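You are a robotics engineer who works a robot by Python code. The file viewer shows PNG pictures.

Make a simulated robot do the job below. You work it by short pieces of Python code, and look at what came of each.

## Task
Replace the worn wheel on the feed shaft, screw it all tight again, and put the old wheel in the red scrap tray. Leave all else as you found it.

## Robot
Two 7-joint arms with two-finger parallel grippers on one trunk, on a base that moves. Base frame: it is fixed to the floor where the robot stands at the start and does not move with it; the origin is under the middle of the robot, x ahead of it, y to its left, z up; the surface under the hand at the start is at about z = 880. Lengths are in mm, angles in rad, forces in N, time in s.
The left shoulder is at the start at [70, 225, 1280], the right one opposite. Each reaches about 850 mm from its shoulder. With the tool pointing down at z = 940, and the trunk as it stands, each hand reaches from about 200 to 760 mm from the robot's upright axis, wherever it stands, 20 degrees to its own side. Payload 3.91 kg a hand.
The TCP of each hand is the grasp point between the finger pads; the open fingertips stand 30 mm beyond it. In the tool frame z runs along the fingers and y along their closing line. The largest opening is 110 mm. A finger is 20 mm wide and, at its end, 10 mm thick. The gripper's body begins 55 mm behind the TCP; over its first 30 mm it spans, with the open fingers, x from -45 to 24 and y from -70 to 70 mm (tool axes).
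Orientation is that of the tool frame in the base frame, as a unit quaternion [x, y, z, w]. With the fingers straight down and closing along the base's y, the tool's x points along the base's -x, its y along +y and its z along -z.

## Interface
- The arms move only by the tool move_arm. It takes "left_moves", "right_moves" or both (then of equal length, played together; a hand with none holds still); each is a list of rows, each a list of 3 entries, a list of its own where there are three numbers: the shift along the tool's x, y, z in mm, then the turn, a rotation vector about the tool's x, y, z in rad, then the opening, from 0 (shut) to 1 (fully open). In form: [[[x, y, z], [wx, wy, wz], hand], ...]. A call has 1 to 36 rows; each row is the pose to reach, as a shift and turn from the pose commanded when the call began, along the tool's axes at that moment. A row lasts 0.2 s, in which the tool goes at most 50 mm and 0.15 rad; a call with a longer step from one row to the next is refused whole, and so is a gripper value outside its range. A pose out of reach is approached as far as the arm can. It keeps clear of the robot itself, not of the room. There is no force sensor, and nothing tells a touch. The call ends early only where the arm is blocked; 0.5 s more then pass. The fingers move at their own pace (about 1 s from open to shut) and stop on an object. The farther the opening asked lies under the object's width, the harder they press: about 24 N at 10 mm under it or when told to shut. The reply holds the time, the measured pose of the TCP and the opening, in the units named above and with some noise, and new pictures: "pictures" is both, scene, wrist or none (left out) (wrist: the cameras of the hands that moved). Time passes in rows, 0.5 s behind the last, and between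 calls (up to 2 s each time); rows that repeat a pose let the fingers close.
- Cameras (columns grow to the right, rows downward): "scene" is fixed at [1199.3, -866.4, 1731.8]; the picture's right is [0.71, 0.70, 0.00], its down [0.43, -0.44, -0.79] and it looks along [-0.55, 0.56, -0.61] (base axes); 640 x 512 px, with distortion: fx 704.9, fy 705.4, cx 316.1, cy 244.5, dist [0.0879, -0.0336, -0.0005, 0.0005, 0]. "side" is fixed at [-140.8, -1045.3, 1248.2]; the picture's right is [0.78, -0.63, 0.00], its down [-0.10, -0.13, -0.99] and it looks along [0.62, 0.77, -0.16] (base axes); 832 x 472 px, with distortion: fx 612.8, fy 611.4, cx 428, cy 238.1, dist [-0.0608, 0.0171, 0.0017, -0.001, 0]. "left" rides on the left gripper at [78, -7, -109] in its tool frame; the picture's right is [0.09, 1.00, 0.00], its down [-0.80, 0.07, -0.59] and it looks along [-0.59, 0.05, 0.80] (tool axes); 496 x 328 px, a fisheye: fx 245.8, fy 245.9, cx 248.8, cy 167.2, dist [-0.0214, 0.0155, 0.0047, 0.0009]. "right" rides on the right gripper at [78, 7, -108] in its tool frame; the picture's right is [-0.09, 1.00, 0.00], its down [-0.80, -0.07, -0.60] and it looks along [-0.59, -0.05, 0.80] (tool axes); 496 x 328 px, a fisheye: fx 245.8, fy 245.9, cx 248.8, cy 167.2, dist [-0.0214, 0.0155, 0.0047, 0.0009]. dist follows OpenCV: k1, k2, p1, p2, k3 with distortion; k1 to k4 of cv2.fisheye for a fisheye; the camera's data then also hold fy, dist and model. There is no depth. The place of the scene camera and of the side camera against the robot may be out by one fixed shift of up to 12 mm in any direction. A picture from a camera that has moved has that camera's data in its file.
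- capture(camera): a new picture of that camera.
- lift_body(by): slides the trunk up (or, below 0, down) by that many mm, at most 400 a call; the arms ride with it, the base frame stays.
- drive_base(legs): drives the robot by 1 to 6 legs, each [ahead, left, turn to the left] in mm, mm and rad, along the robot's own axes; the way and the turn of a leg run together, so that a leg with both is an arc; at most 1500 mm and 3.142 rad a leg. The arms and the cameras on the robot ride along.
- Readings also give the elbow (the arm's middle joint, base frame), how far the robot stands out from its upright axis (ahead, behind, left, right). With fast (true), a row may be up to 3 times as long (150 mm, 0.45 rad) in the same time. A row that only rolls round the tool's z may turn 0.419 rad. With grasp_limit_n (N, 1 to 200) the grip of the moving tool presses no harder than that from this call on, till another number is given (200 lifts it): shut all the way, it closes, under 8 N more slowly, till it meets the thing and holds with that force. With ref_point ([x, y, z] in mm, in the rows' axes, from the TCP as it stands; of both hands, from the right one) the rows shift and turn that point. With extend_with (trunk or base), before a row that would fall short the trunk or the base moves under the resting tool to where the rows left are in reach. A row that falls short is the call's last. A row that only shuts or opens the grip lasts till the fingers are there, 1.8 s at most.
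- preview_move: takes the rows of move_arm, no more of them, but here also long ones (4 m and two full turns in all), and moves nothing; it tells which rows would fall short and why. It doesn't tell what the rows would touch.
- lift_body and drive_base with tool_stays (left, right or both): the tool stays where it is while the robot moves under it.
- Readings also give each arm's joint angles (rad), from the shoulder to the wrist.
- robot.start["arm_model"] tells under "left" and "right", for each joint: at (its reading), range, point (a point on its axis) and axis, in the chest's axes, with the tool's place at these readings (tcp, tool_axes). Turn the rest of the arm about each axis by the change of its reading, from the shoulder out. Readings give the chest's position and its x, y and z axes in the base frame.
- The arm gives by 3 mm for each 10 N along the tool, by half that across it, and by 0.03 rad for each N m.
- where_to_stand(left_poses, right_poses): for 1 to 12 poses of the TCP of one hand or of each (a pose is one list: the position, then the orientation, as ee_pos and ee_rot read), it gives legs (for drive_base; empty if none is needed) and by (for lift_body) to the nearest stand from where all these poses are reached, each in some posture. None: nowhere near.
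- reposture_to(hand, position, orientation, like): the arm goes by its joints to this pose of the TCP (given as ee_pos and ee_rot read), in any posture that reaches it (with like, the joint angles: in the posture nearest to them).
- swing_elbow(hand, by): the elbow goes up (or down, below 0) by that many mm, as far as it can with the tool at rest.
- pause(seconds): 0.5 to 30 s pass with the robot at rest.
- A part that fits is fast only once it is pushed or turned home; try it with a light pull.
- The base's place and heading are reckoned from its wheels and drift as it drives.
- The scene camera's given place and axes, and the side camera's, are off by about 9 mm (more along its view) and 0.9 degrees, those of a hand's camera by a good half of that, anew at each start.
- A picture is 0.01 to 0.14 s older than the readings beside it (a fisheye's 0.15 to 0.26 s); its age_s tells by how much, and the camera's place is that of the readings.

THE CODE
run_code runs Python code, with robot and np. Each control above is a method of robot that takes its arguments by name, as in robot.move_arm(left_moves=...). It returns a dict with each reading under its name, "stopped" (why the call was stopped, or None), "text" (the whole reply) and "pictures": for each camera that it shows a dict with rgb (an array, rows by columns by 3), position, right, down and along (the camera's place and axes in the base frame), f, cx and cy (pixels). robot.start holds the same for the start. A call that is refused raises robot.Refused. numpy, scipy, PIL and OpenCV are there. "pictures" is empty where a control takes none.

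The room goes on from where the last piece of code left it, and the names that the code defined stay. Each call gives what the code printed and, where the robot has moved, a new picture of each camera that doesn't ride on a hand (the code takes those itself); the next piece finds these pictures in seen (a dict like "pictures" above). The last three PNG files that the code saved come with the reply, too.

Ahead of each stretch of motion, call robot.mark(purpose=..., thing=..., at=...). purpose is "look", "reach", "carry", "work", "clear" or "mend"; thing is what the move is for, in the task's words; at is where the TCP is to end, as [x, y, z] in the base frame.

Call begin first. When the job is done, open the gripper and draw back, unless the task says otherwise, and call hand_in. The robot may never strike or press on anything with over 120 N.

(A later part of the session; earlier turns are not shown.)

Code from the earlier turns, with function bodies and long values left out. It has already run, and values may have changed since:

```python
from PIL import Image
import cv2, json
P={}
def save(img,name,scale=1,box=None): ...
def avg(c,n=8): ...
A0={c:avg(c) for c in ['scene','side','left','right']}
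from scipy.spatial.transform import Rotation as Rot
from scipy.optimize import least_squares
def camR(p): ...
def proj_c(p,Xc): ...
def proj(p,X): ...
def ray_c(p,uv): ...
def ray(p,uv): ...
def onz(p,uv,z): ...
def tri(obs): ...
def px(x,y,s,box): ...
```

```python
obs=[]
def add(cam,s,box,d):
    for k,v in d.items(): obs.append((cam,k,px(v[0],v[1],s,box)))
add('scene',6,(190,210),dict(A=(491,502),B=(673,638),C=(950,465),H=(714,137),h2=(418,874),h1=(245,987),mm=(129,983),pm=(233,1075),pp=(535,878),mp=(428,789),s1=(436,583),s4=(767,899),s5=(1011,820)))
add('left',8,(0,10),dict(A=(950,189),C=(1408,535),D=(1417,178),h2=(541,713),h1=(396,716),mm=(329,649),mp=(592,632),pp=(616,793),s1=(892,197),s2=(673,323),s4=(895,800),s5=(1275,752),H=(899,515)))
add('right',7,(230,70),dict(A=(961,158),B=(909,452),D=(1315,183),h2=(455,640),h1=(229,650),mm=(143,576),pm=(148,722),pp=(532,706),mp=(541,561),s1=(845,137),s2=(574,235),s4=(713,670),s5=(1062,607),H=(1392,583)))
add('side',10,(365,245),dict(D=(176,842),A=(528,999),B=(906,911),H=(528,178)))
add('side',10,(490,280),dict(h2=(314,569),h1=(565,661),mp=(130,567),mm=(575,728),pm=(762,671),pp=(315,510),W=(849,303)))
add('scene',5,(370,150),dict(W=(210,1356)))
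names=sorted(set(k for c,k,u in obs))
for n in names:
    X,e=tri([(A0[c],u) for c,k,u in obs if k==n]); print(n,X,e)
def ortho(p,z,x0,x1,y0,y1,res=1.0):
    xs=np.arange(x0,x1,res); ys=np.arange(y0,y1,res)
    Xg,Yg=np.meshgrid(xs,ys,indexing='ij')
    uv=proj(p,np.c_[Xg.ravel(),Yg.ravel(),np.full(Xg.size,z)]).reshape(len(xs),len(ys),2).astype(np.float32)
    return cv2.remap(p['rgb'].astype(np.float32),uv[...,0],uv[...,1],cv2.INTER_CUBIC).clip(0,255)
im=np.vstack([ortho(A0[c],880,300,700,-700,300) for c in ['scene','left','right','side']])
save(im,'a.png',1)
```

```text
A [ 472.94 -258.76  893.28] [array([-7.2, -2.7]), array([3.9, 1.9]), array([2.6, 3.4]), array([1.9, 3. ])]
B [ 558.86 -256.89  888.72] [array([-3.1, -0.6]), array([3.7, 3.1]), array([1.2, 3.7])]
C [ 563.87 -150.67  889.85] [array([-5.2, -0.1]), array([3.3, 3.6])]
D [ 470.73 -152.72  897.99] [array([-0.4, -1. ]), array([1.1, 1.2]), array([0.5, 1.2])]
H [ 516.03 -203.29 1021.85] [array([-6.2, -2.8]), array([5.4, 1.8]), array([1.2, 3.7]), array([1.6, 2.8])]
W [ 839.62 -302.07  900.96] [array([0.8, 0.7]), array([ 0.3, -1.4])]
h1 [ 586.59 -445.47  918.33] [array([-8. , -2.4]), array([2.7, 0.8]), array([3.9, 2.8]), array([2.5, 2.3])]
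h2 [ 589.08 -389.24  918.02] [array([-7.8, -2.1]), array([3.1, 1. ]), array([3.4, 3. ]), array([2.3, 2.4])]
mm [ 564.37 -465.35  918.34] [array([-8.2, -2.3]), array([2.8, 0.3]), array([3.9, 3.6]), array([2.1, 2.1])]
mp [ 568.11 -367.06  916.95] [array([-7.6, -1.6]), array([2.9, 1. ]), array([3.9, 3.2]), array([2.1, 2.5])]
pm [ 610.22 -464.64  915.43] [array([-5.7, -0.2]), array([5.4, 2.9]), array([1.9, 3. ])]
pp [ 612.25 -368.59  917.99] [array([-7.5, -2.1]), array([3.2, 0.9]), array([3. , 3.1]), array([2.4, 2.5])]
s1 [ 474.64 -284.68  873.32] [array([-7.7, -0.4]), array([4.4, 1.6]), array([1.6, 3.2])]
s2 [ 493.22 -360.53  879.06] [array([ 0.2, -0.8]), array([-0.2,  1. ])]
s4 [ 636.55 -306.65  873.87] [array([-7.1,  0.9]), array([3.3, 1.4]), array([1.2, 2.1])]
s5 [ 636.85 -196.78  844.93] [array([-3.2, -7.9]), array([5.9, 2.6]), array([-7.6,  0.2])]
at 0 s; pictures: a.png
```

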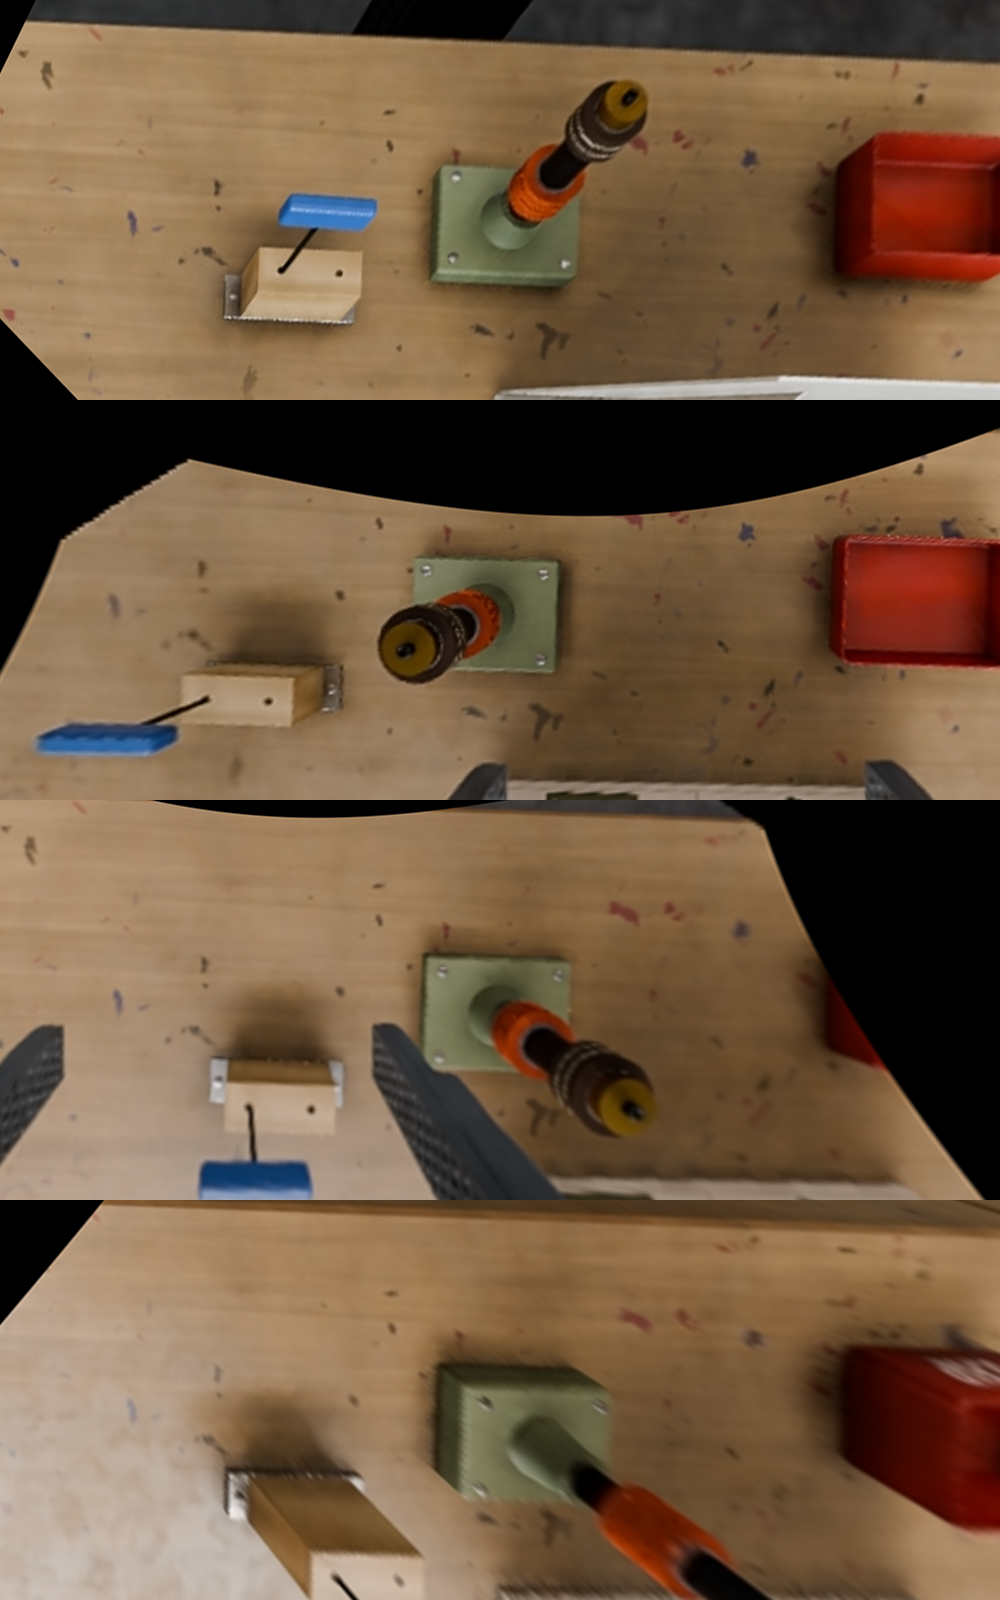

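```python
from scipy import ndimage as ndi
def blob(p,uv,r=4,dark=True):
    g=p['rgb'].astype(float).mean(2) if dark else -p['rgb'].astype(float).mean(2)
    u,v=uv
    for it in range(4):
        x0,y0=int(round(u)),int(round(v))
        w=g[y0-r:y0+r+1,x0-r:x0+r+1]
        bg=np.median(np.r_[w[0],w[-1],w[:,0],w[:,-1]])
        d=np.clip(bg-w,0,None); d=np.clip(d-0.25*d.max(),0,None)
        yy,xx=np.mgrid[y0-r:y0+r+1,x0-r:x0+r+1]
        u,v=(d*xx).sum()/d.sum(),(d*yy).sum()/d.sum()
    return np.array([u,v])
T=dict(t1=dict(scene=(389,146),left=(379,123),right=(379,120),side=(391,128)),
t2=dict(scene=(217,187),left=(202,168),right=(204,164),side=(218,173)),
t3=dict(scene=(132,222),left=(114,205),right=(118,202),side=(132,210)),
t4=dict(scene=(750,159),left=(746,133),right=(741,130),side=(753,137)),
t5=dict(scene=(353,219),left=(340,195),right=(340,191),side=(353,200)),
t6=dict(scene=(920,99),left=(919,69)),t7=dict(scene=(47,73),right=(30,48)),
t8=dict(scene=(389,112),right=(378,85),side=(389,93)),
t9=dict(scene=(399,348),left=(385,330),right=(387,329)),
t10=dict(scene=(731,277),left=(721,252),side=(731,252)),t11=dict(scene=(958,353),left=(953,336)))
obs=[o for o in obs if o[1] not in('s5','s2','s4') and not o[1].startswith('t')]
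for k,d in T.items():
    for c,(a,b) in d.items():
        uv=proj(A0[c],[b+300,a-700,880])[0]
        obs.append((c,k,blob(A0[c],uv,6 if k in('t3','t4','t7') else 4)))
names=sorted(set(k for c,k,u in obs))
cams=['scene','side','left','right']
def adj(p,d):
    q=dict(p); R=Rot.from_rotvec(d[3:]).as_matrix()@camR(p)
    q['right'],q['down'],q['along']=R; q['position']=p['position']+d[:3]; return q
X0=np.array([tri([(A0[c],u) for c,k,u in obs if k==n])[0] for n in names])
def res(x):
    D=x[:24].reshape(4,6); X=x[25:].reshape(-1,3); zt=x[24]
    C={c:adj(A0[c],D[i]) for i,c in enumerate(cams)}
    r=[(proj(C[c],X[names.index(k)])[0]-u)/0.3 for c,k,u in obs]
    r.append((D[:2,:3]/8).ravel()); r.append((D[:2,3:]/0.009).ravel())
    r.append((D[2:,:3]/3).ravel()); r.append((D[2:,3:]/0.005).ravel())
    r.append([(X[i,2]-zt)/0.2 for i,n in enumerate(names) if n[0] in 'ts']); r.append([(zt-880)/5])
    return np.concatenate(r)
s=least_squares(res,np.r_[np.zeros(24),880,X0.ravel()],loss='soft_l1')
D=s.x[:24].reshape(4,6); X=s.x[25:].reshape(-1,3); print('zt',s.x[24]); print(D[:,:3],D[:,3:]*1000)
C0={c:adj(A0[c],D[i]) for i,c in enumerate(cams)}
PT=dict(zip(names,X))
for n in names: print(n,PT[n],[(c[:2],np.round(proj(C0[c],PT[n])[0]-u,1).tolist()) for c,k,u in obs if k==n])
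save(A0['scene'],'a.png',6,(70,150,200,260)); save(A0['scene'],'b.png',8,(335,40,435,140)); save(A0['side'],'c.png',6,(325,120,535,245))
```

```text
zt 881.5662573931842
[[-0.57 -6.46  3.4 ]
 [ 0.42 -5.06 -2.85]
 [-1.7  -0.96 -1.02]
 [ 1.74  3.31  0.37]] [[-7.64 11.06 -2.82]
 [-1.27  3.08 -3.05]
 [ 3.43 -2.26 -7.75]
 [-0.34 -3.48 -2.96]]
A [ 466.66 -261.49  897.88] [('sc', [0.1, -0.1]), ('le', [-0.1, 0.2]), ('ri', [0.0, -0.4]), ('si', [0.1, 0.1])]
B [ 548.32 -265.17  897.95] [('sc', [0.1, 0.2]), ('ri', [-0.0, -0.3]), ('si', [0.0, -0.4])]
C [ 553.08 -153.22  897.22] [('sc', [0.1, -0.0]), ('le', [-0.1, -0.1])]
D [ 471.15 -149.71  897.42] [('le', [0.2, -0.1]), ('ri', [-0.2, -0.0]), ('si', [0.1, -0.2])]
H [ 509.26 -207.25 1026.29] [('sc', [0.1, -0.0]), ('le', [0.0, -0.2]), ('ri', [-0.1, 0.2]), ('si', [-0.0, -0.0])]
W [ 824.73 -311.37  904.11] [('si', [0.0, 0.0]), ('sc', [0.0, -0.0])]
h1 [ 579.73 -447.08  920.71] [('sc', [0.1, -0.2]), ('le', [-0.1, 0.1]), ('ri', [0.0, -0.3]), ('si', [0.2, 0.1])]
h2 [ 582.06 -390.99  921.01] [('sc', [-0.1, -0.0]), ('le', [0.1, 0.1]), ('ri', [0.1, -0.0]), ('si', [0.0, 0.0])]
mm [ 557.67 -466.99  920.46] [('sc', [0.1, 0.1]), ('le', [-0.0, -0.4]), ('ri', [-0.3, 0.3]), ('si', [-0.3, -0.0])]
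mp [ 561.17 -368.98  920.27] [('sc', [-0.1, 0.6]), ('le', [-0.3, -0.0]), ('ri', [0.6, 0.0]), ('si', [-0.1, -0.0])]
pm [ 600.66 -468.65  920.71] [('sc', [-0.1, 0.4]), ('ri', [0.1, -0.0]), ('si', [-0.1, -0.3])]
pp [ 604.95 -370.36  921.11] [('sc', [-0.1, -0.2]), ('le', [0.3, -0.1]), ('ri', [0.0, 0.2]), ('si', [0.2, 0.1])]
s1 [ 467.92 -286.12  881.59] [('sc', [-0.1, 0.1]), ('le', [0.1, 0.0]), ('ri', [0.1, -0.0])]
t1 [ 421.6  -316.26  881.5 ] [('sc', [0.0, -0.0]), ('le', [-0.1, 0.1]), ('ri', [0.0, -0.1]), ('si', [0.0, -0.2])]
t10 [544.49  22.7  881.56] [('sc', [-0.0, -0.0]), ('le', [-0.1, 0.2]), ('si', [-0.2, 0.0])]
t11 [629.67 256.62 881.54] [('sc', [-0.2, -0.0]), ('le', [0.0, 0.2])]
t2 [ 465.36 -491.    881.58] [('sc', [-0.1, -0.0]), ('le', [0.0, 0.2]), ('ri', [-0.0, 0.1]), ('si', [-0.2, 0.1])]
t3 [ 501.05 -576.48  881.62] [('sc', [-0.0, -0.1]), ('le', [0.0, 0.0]), ('ri', [0.1, 0.1]), ('si', [0.1, 0.5])]
t4 [433.05  47.77 881.59] [('sc', [-0.1, -0.1]), ('le', [-0.0, 0.1]), ('ri', [0.0, 0.2]), ('si', [-0.1, 11.4])]
t5 [ 492.   -355.65  881.64] [('sc', [0.9, 6.5]), ('le', [-0.1, -0.1]), ('ri', [-0.0, -0.3]), ('si', [-0.0, -0.0])]
t6 [370.46 220.07 881.58] [('sc', [0.2, 0.1]), ('le', [-0.0, -0.2])]
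t7 [ 348.89 -663.9   881.55] [('sc', [-0.1, -0.1]), ('ri', [0.1, 0.1])]
t8 [ 387.14 -317.14  881.52] [('sc', [-0.1, -0.1]), ('ri', [0.1, -0.1]), ('si', [0.2, -0.1])]
t9 [ 627.05 -306.35  881.53] [('sc', [-0.1, -0.5]), ('le', [0.3, -0.1]), ('ri', [-7.8, 4.6])]
at 0 s; pictures: a.png, b.png, c.png
```

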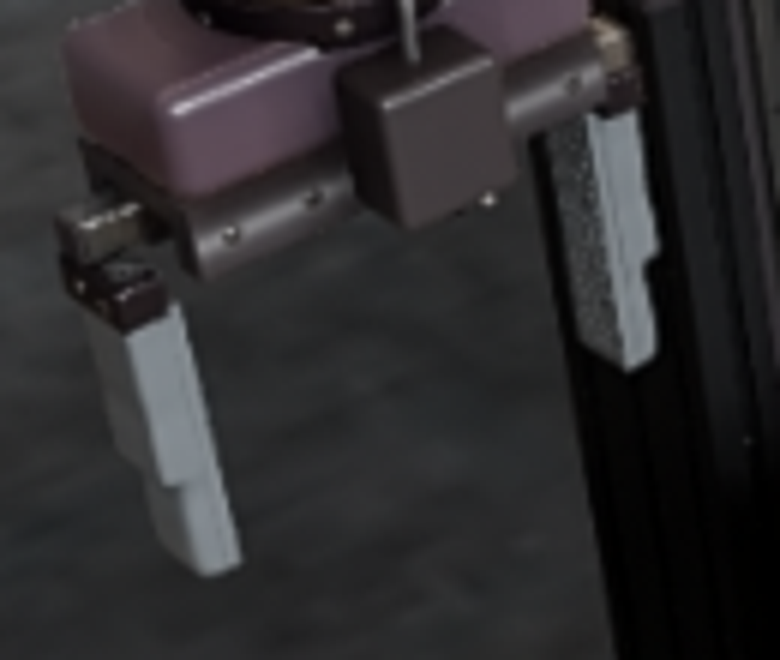

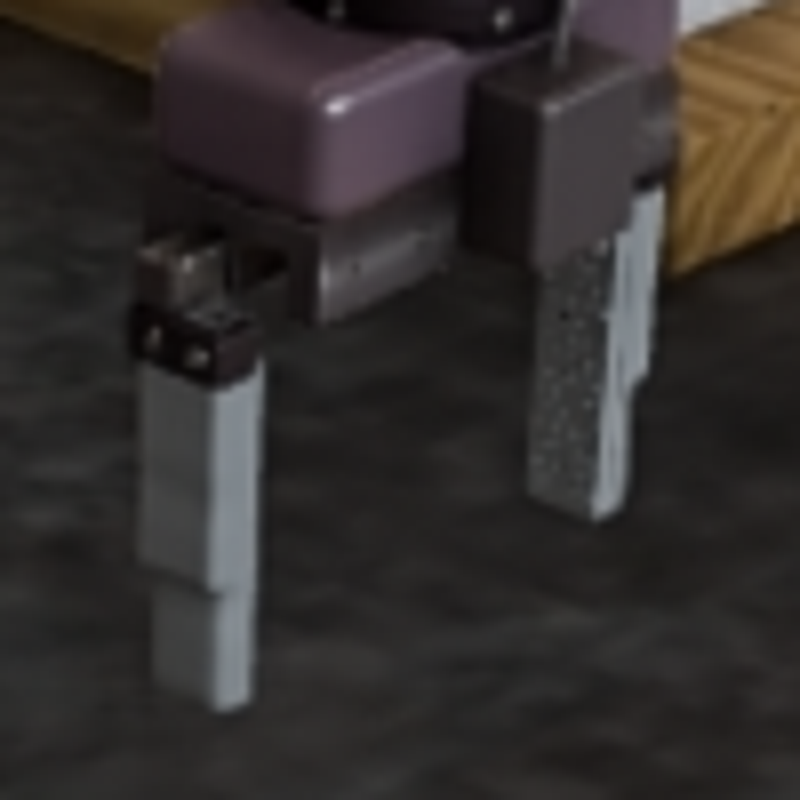

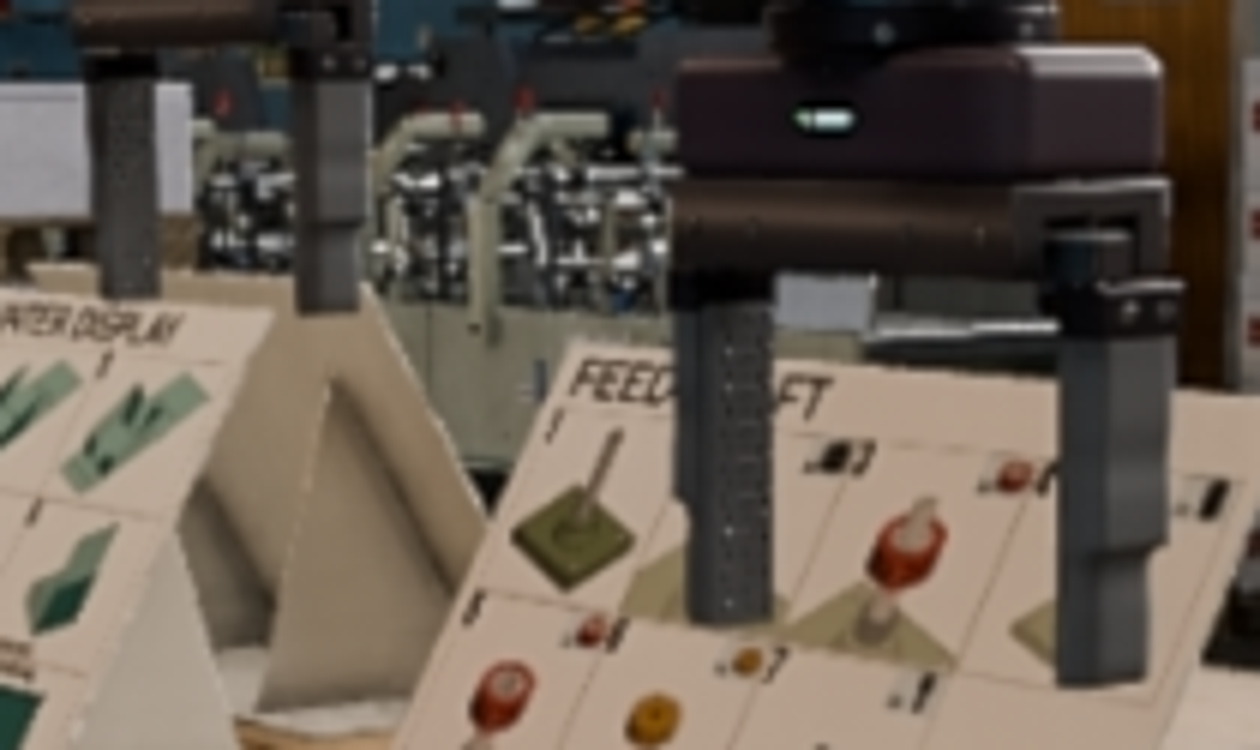

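```python
from PIL import ImageDraw
def pose(r,h): return np.array(r[h+'_ee_pos'],float),Rot.from_quat(r[h+'_ee_rot']).as_matrix()
def view(p,box,s,pts=(),lines=(),name=None,gain=1.0,gamma=1.0):
    a=(255*((np.asarray(p['rgb'],float)*gain).clip(0,255)/255)**gamma).astype(np.uint8)
    im=Image.fromarray(a).crop(box); im=im.resize((int(im.width*s),int(im.height*s)),Image.BICUBIC)
    d=ImageDraw.Draw(im)
    f=lambda X:(proj(p,X)-np.array(box[:2])+0.5)*s-0.5
    for X in pts:
        u=f(X)[0]; d.ellipse([u[0]-2,u[1]-2,u[0]+2,u[1]+2],fill=(0,255,0))
    for L in lines:
        u=f(L); d.line([tuple(x) for x in u],fill=(0,255,255),width=1)
    if name: im.save(name)
    return im
def fingers(r,h,op=None):
    t,R=pose(r,h); o=(r[h+'_opening'] if op is None else op)/2; L=[]
    for sg in(-1,1):
        c=np.array([[10,o,30],[10,o+10,30],[-10,o+10,30],[-10,o,30],[10,o,30]])*[1,sg,1]
        L.append(c@R.T+t)
        for sx in(-10,10): L.append(np.linspace([sx,o*sg,30],[sx,o*sg,-30],8)@R.T+t)
    return L
def hcat(ims,name):
    W=sum(i.width for i in ims); H=max(i.height for i in ims); o=Image.new('RGB',(W,H)); x=0
    for i in ims: o.paste(i,(x,0)); x+=i.width
    o.save(name)
def vcat(ims,name):
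    W=max(i.width for i in ims); H=sum(i.height for i in ims); o=Image.new('RGB',(W,H)); y=0
    for i in ims: o.paste(i,(0,y)); y+=i.height
    o.save(name)
S=robot.start
L=fingers(S,'left')+fingers(S,'right')
hcat([view(C0['scene'],(70,150,200,260),6,lines=L),view(C0['scene'],(335,40,435,140),8,lines=L)],'a.png')
view(C0['side'],(325,120,535,245),6,lines=L,name='b.png')
vcat([view(C0['left'],(100,110,400,230),5,lines=fingers(S,'left'),gamma=0.7),view(C0['right'],(100,110,400,230),5,lines=fingers(S,'right'),gamma=0.7)],'c.png')
```

```text
at 0 s; pictures: a.png, b.png, c.png
```

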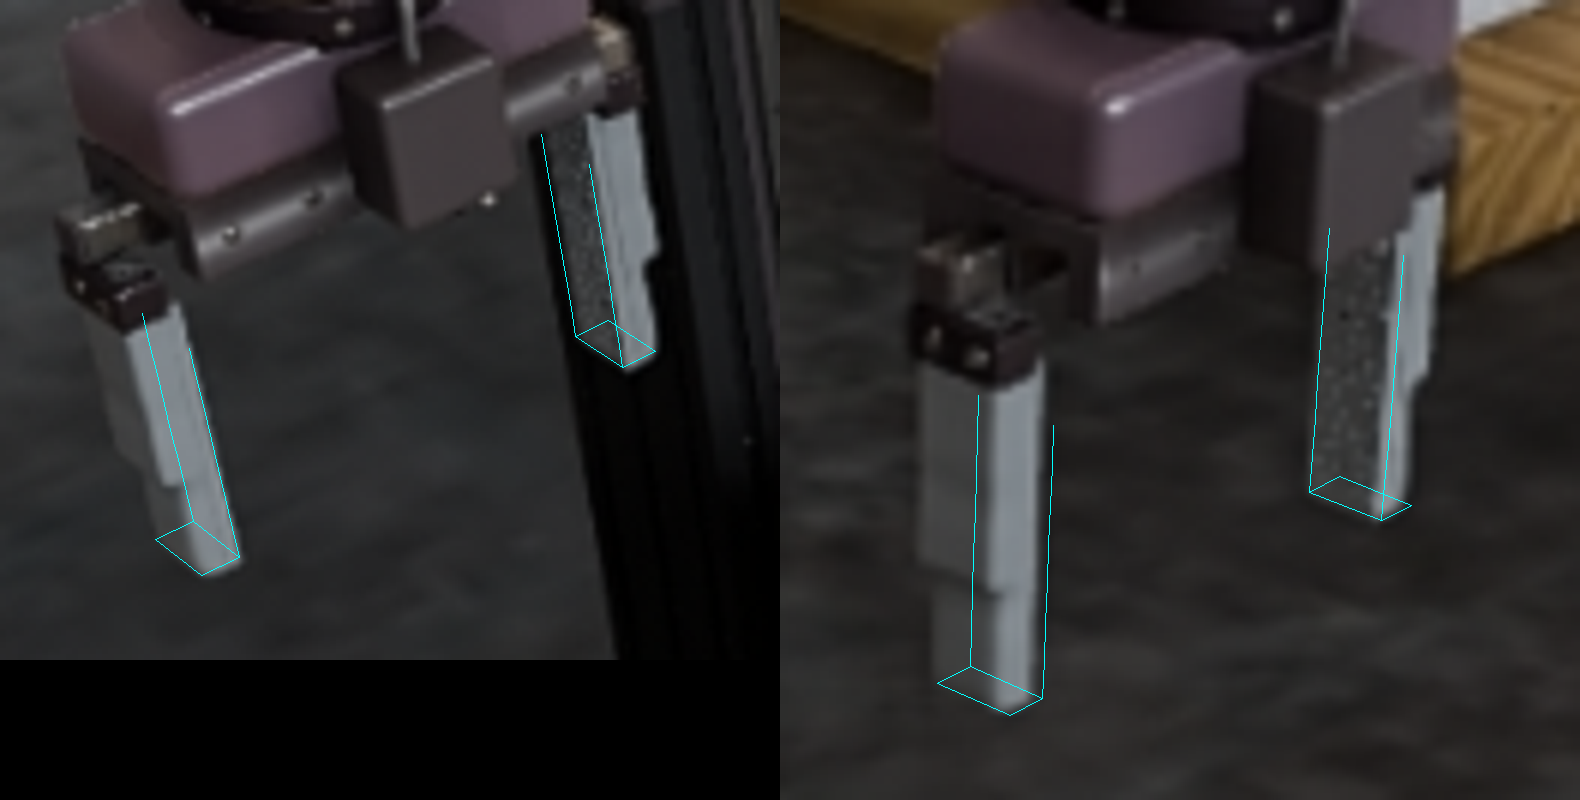

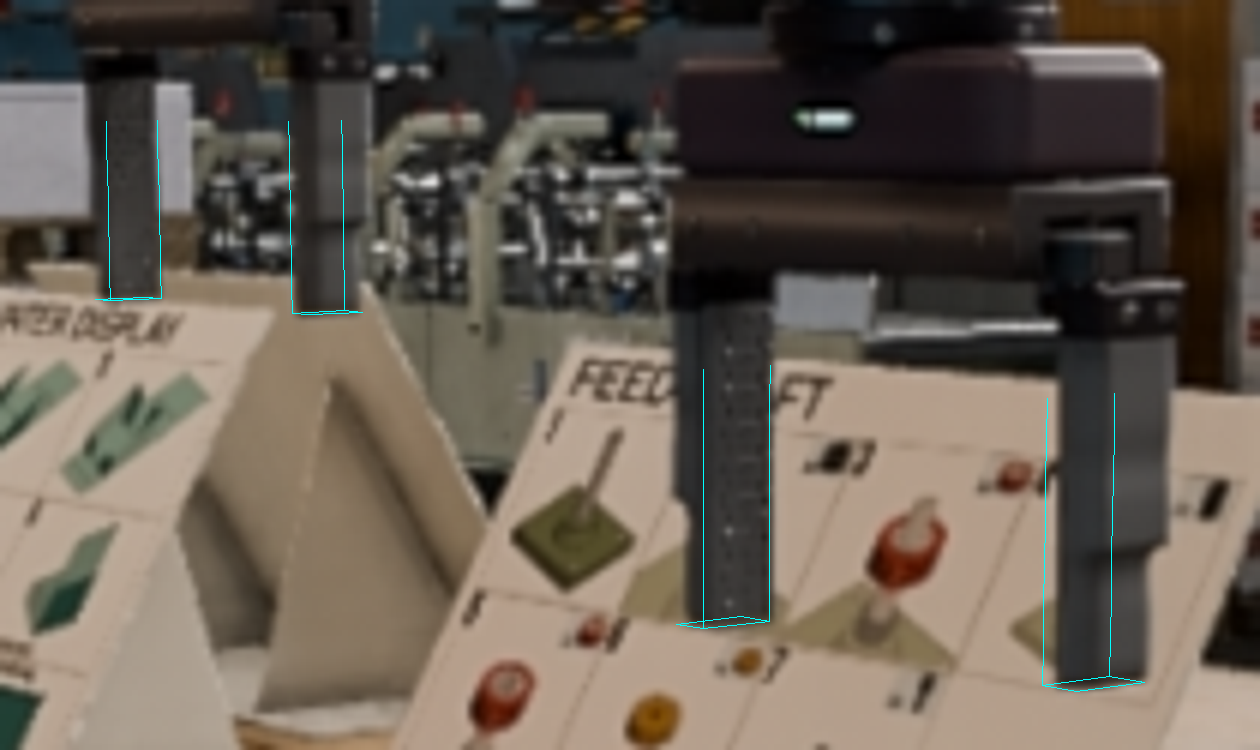

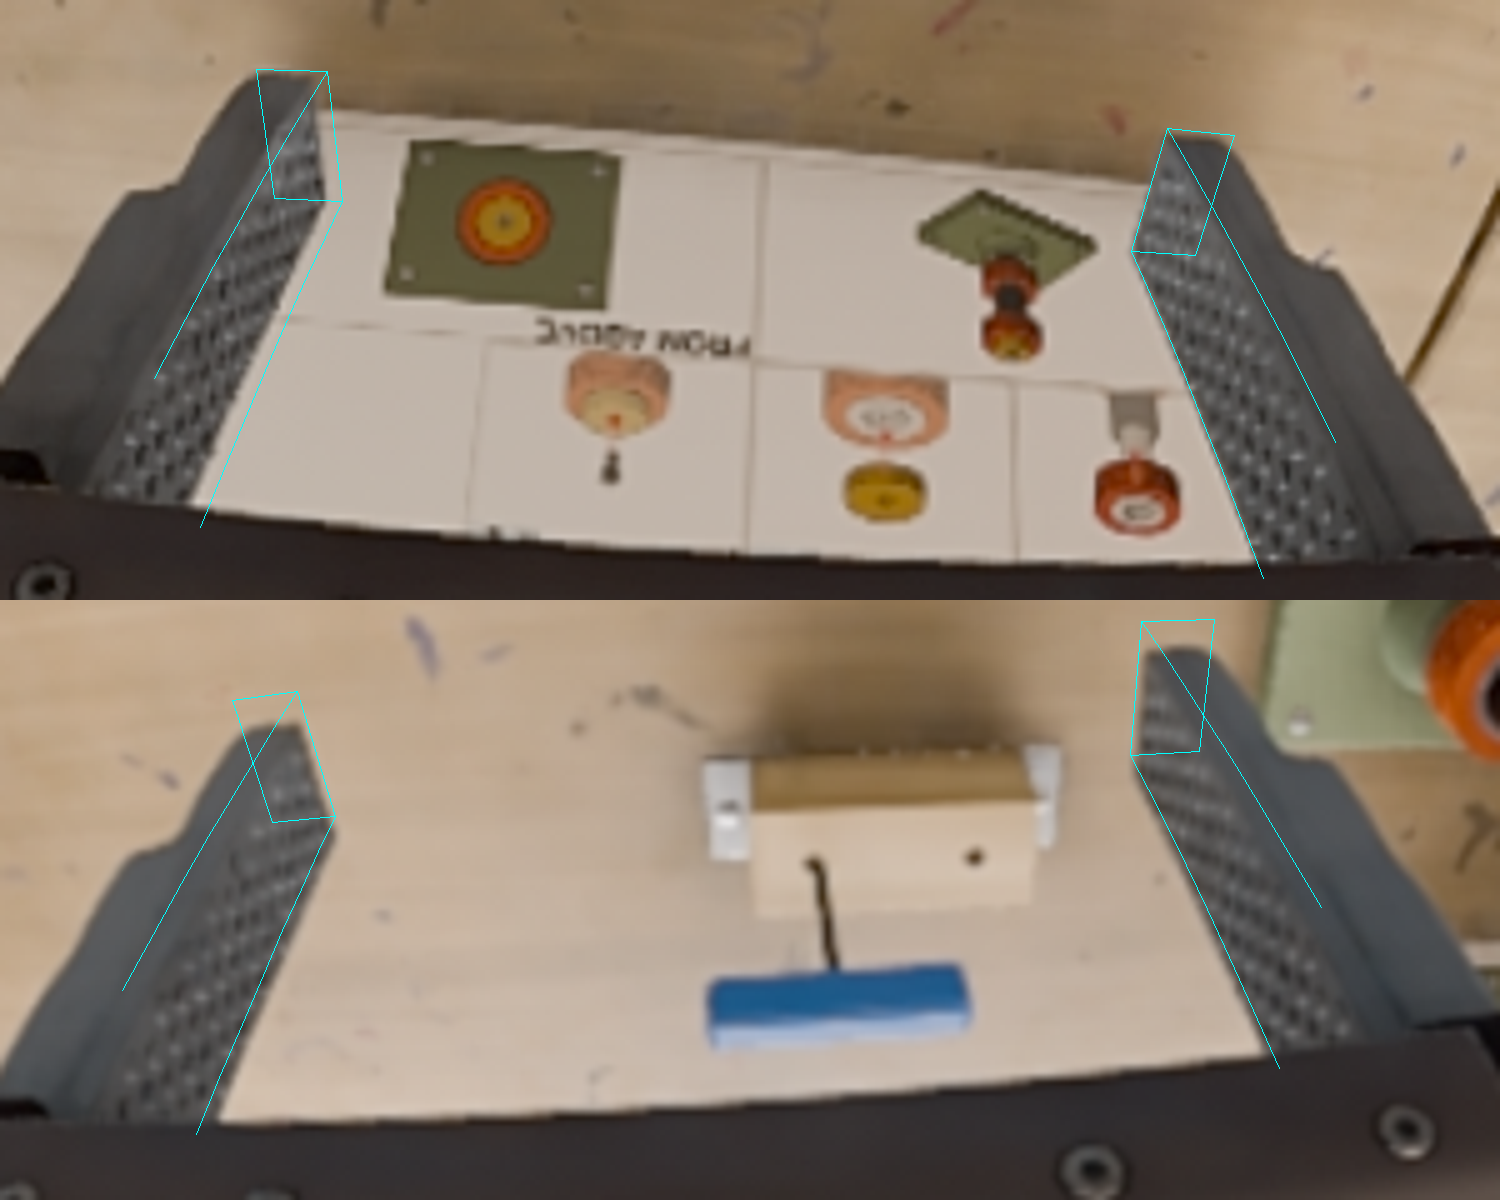

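```python
# general bundle adjustment with hand-eye terms
def toolcam(p,t,R):
    return R.T@(p['position']-t), camR(p)@R   # cam pos in tool, rows = cam axes in tool
NOM={}
for h in('left','right'):
    t,R=pose(S,h); NOM[h]=toolcam(A0[h],t,R); print(h,NOM[h][0],NOM[h][1])
r=robot.capture(camera='left'); print(r.keys())
# repeatability of camera pose given
print([robot.capture(camera='right')['pictures']['right']['position'] for i in range(4)])
ims=[]
for h in('left','right'):
    ims.append(view(A0[h],(80,195,420,255),5,gamma=0.6))
vcat(ims,'a.png')
def circ(c,r,z,n=60):
    a=np.linspace(0,2*np.pi,n); return np.c_[c[0]+r*np.cos(a),c[1]+r*np.sin(a),np.full(n,z)]
c=PT['H'][:2]
L=[circ(c,25,1011),circ(c,25,991),circ(c,17,1020),circ(c,17,1011),circ(c,4.3,1026),circ(c,4.3,1020),circ(c,26,953),circ(c,26,933),circ(c,14,991),circ(c,14,953)]
hcat([view(C0['side'],(395,255,445,335),12,lines=L,gamma=0.7),view(C0['scene'],(285,222,335,302),12,lines=L,gamma=0.7)],'b.png')
def box3(c,hx,hy,z0,z1,yaw):
    R=Rot.from_rotvec([0,0,yaw]).as_matrix(); q=np.array([[hx,hy,0],[hx,-hy,0],[-hx,-hy,0],[-hx,hy,0],[hx,hy,0]])@R.T+[c[0],c[1],0]
    return [q+[0,0,z0],q+[0,0,z1]]+[np.array([k+[0,0,z0],k+[0,0,z1]]) for k in q[:4]]
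k=PT['h1']; L=box3(k,8,35,980,1000,-0.04)+[np.array([[k[0],k[1],921],[k[0],k[1],980]])]
hcat([view(C0['side'],(520,280,580,355),8,lines=L),view(C0['scene'],(200,315,260,390),8,lines=L),view(C0['right'],(235,150,305,210),8,lines=L)],'c.png')
```

```text
left [  79.41   -6.74 -107.6 ] [[ 0.08  1.    0.  ]
 [-0.8   0.07 -0.6 ]
 [-0.59  0.05  0.8 ]]
right [  76.83    5.95 -108.75] [[-0.09  1.   -0.  ]
 [-0.8  -0.07 -0.6 ]
 [-0.59 -0.05  0.8 ]]
dict_keys(['stopped', 'text', 'taken', 'pictures'])
[array([ 333.6, -454. , 1264.7]), array([ 333.6, -454. , 1264.7]), array([ 333.6, -454. , 1264.7]), array([ 333.6, -454. , 1264.7])]
at 0 s; pictures: a.png, b.png, c.png
```

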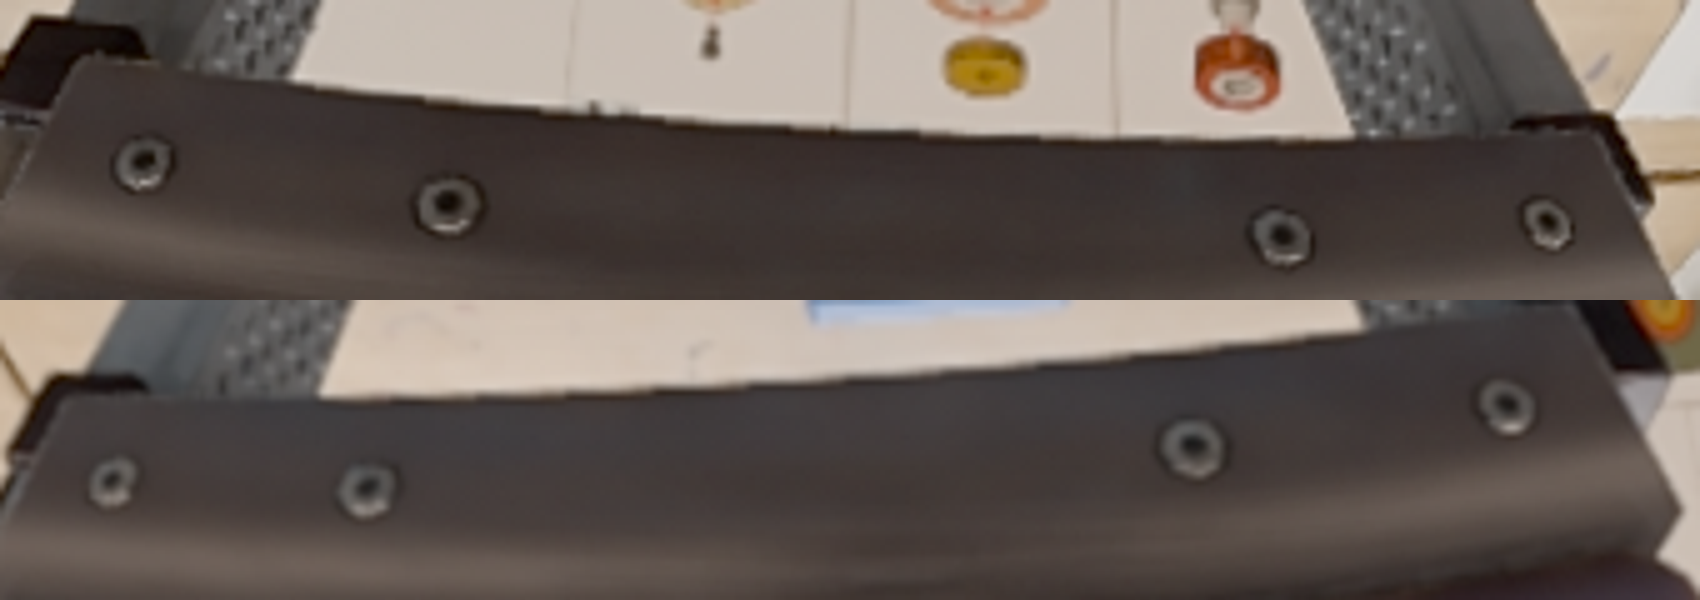

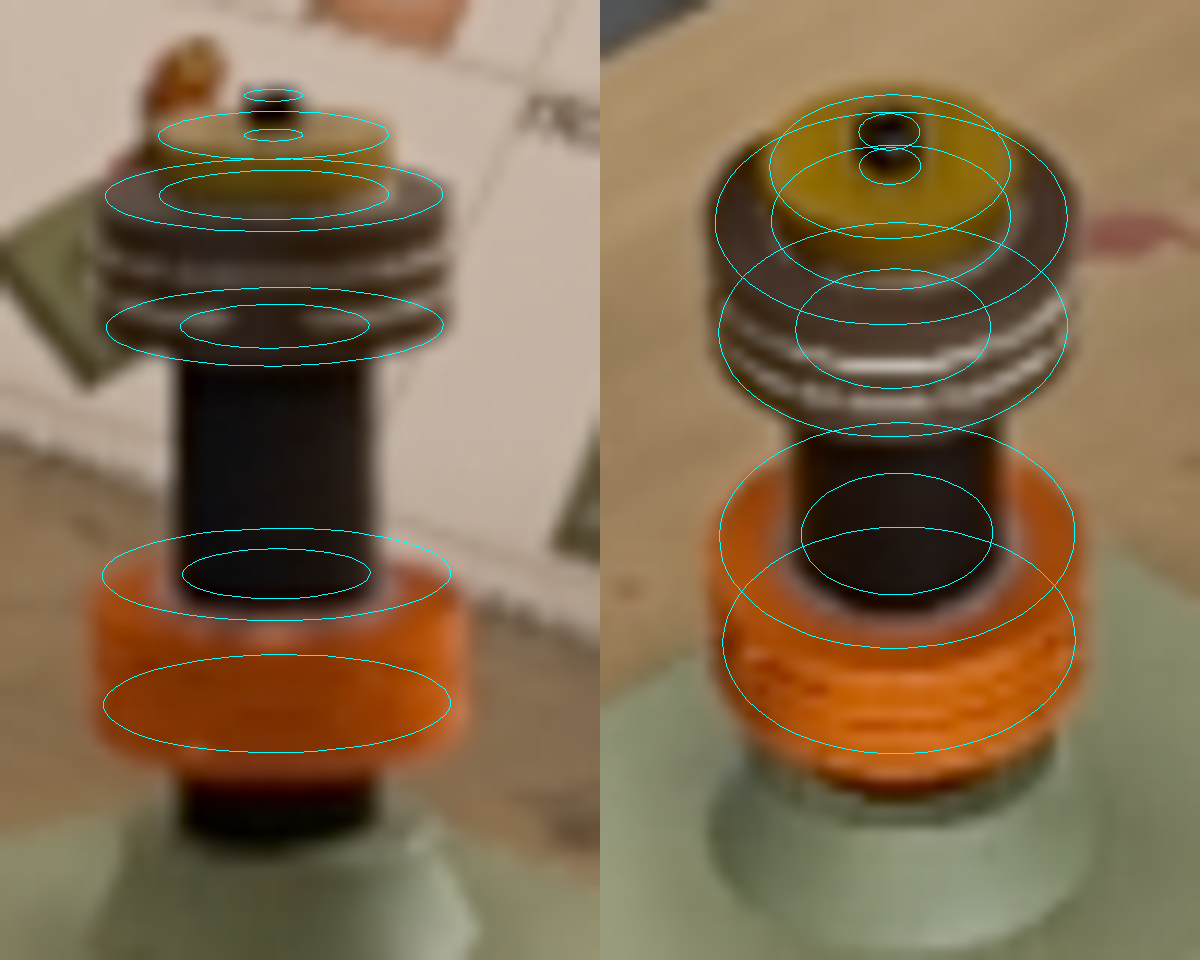

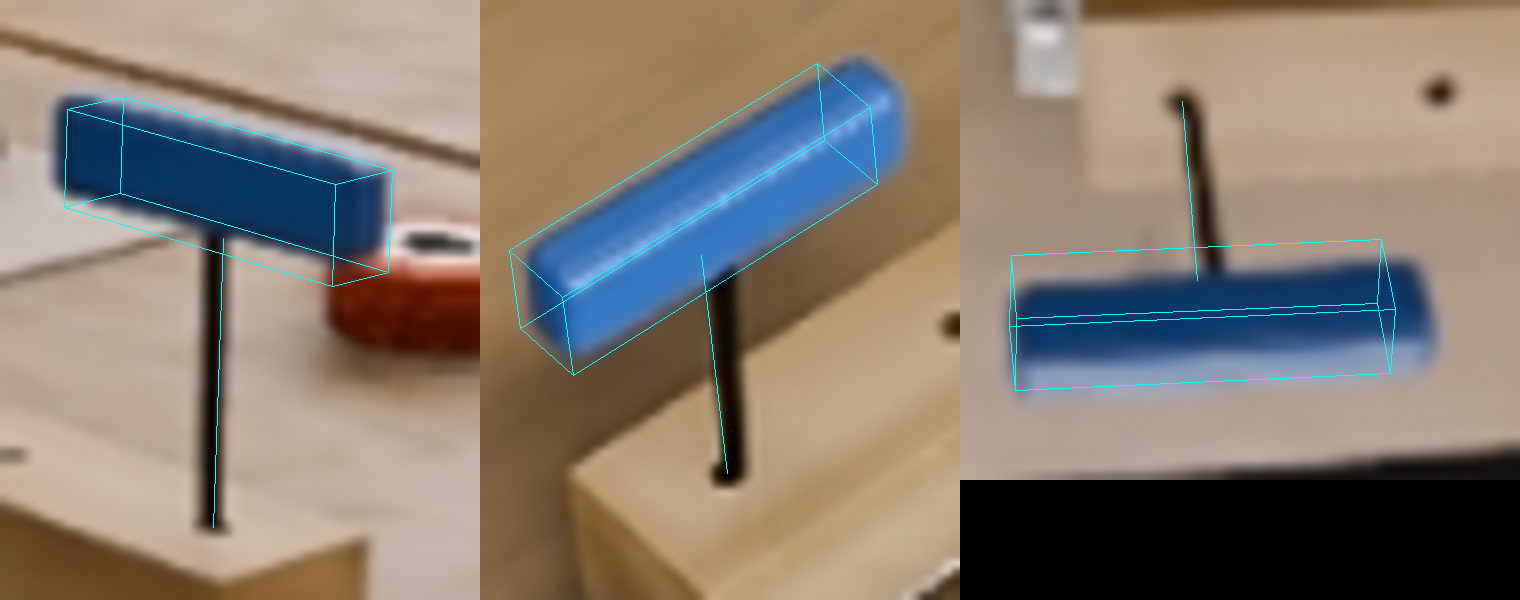

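```python
def Rdown(yaw):  # tool pointing down, yaw about base z from the start orientation
    return Rot.from_rotvec([0,0,yaw]).as_matrix()@np.diag([-1.,1,-1])
def P7(p,R): return [float(x) for x in p]+[float(x) for x in Rot.from_matrix(R).as_quat()]
W=PT['W']
for nm,rp in dict(wheel=[P7([825,-311,915],Rdown(0))],wheel90=[P7([825,-311,915],Rdown(1.57))],allp=[P7([825,-311,915],Rdown(0)),P7([581,-443,1005],Rdown(1.57)),P7([509,-207,1130],Rdown(0)),P7([509,-207,1130],Rdown(2)),P7([509,-207,1025],Rdown(0))]).items():
    print(nm,robot.where_to_stand(right_poses=rp)['text'])
view(A0['side'],(0,200,560,472),2.8,name='a.png',gamma=0.5)
view(A0['scene'],(0,0,400,400),3,name='b.png',gamma=0.5)
print('table edge',[onz(C0['scene'],u,881.5) for u in [(0,378),(200,273),(430,149)]])
print('board foot',[onz(C0['scene'],px(*u,5,(370,150)),883) for u in [(45,965),(510,1300),(1212,670)]])
print('board top',tri([(C0['scene'],px(500,558,5,(370,150))),(C0['side'],px(768,108,4,(350,160)))]),tri([(C0['scene'],px(1292,0,5,(370,150))),(C0['side'],px(282,68,4,(350,160)))]))
for a,b in[((158,212),(866,72)),((375,322),(826,210)),((600,178),(1003,265)),((388,80),(1048,133))]:
    print('tray',tri([(C0['scene'],px(*a,5,(370,150))),(C0['left'],px(*b,2.5,(0,0)))]))
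print('leg',[onz(C0['side'],u,0) for u in [(150,430),(20,380)]])
```

```text
wheel legs: [[75.0, -225.0, 0.0], [0.0, 0.0, 1.047]]
by: -100.0
wheel90 legs: [[75.0, -225.0, 0.0], [0.0, 0.0, 1.047]]
by: -100.0
allp legs: [[75.0, -75.0, 0.0], [0.0, 0.0, 0.524]]
by: -100.0
table edge [array([ 294.08, -684.1 ,  881.5 ]), array([ 312.91, -305.23,  881.5 ]), array([338.38, 367.41, 881.5 ])]
board foot [array([ 674.93, -209.15,  883.  ]), array([ 865.96, -217.14,  883.  ]), array([877.14, 201.26, 883.  ])]
board top (array([ 824.42, -216.86, 1145.65]), [array([-0. ,  0.5]), array([-0.2, -0.3])]) (array([ 835.69,  201.81, 1144.63]), [array([ 0. , -0.3]), array([0.1, 0.2])])
tray (array([437.87, 131.2 , 914.56]), [array([-1.3,  0.4]), array([1.1, 1.3])])
tray (array([546.28, 129.2 , 908.63]), [array([-3.9,  1.7]), array([3.1, 3.5])])
tray (array([555.56, 285.93, 912.84]), [array([-0.1,  0.1]), array([0.1, 0.1])])
tray (array([440.46, 292.72, 910.44]), [array([-0.1,  0. ]), array([0.1, 0.1])])
leg [array([ 445.32, 1619.61,    0.  ]), array([  45.11, 2636.7 ,    0.  ])]
at 0 s; pictures: scene, side, a.png, b.png
```

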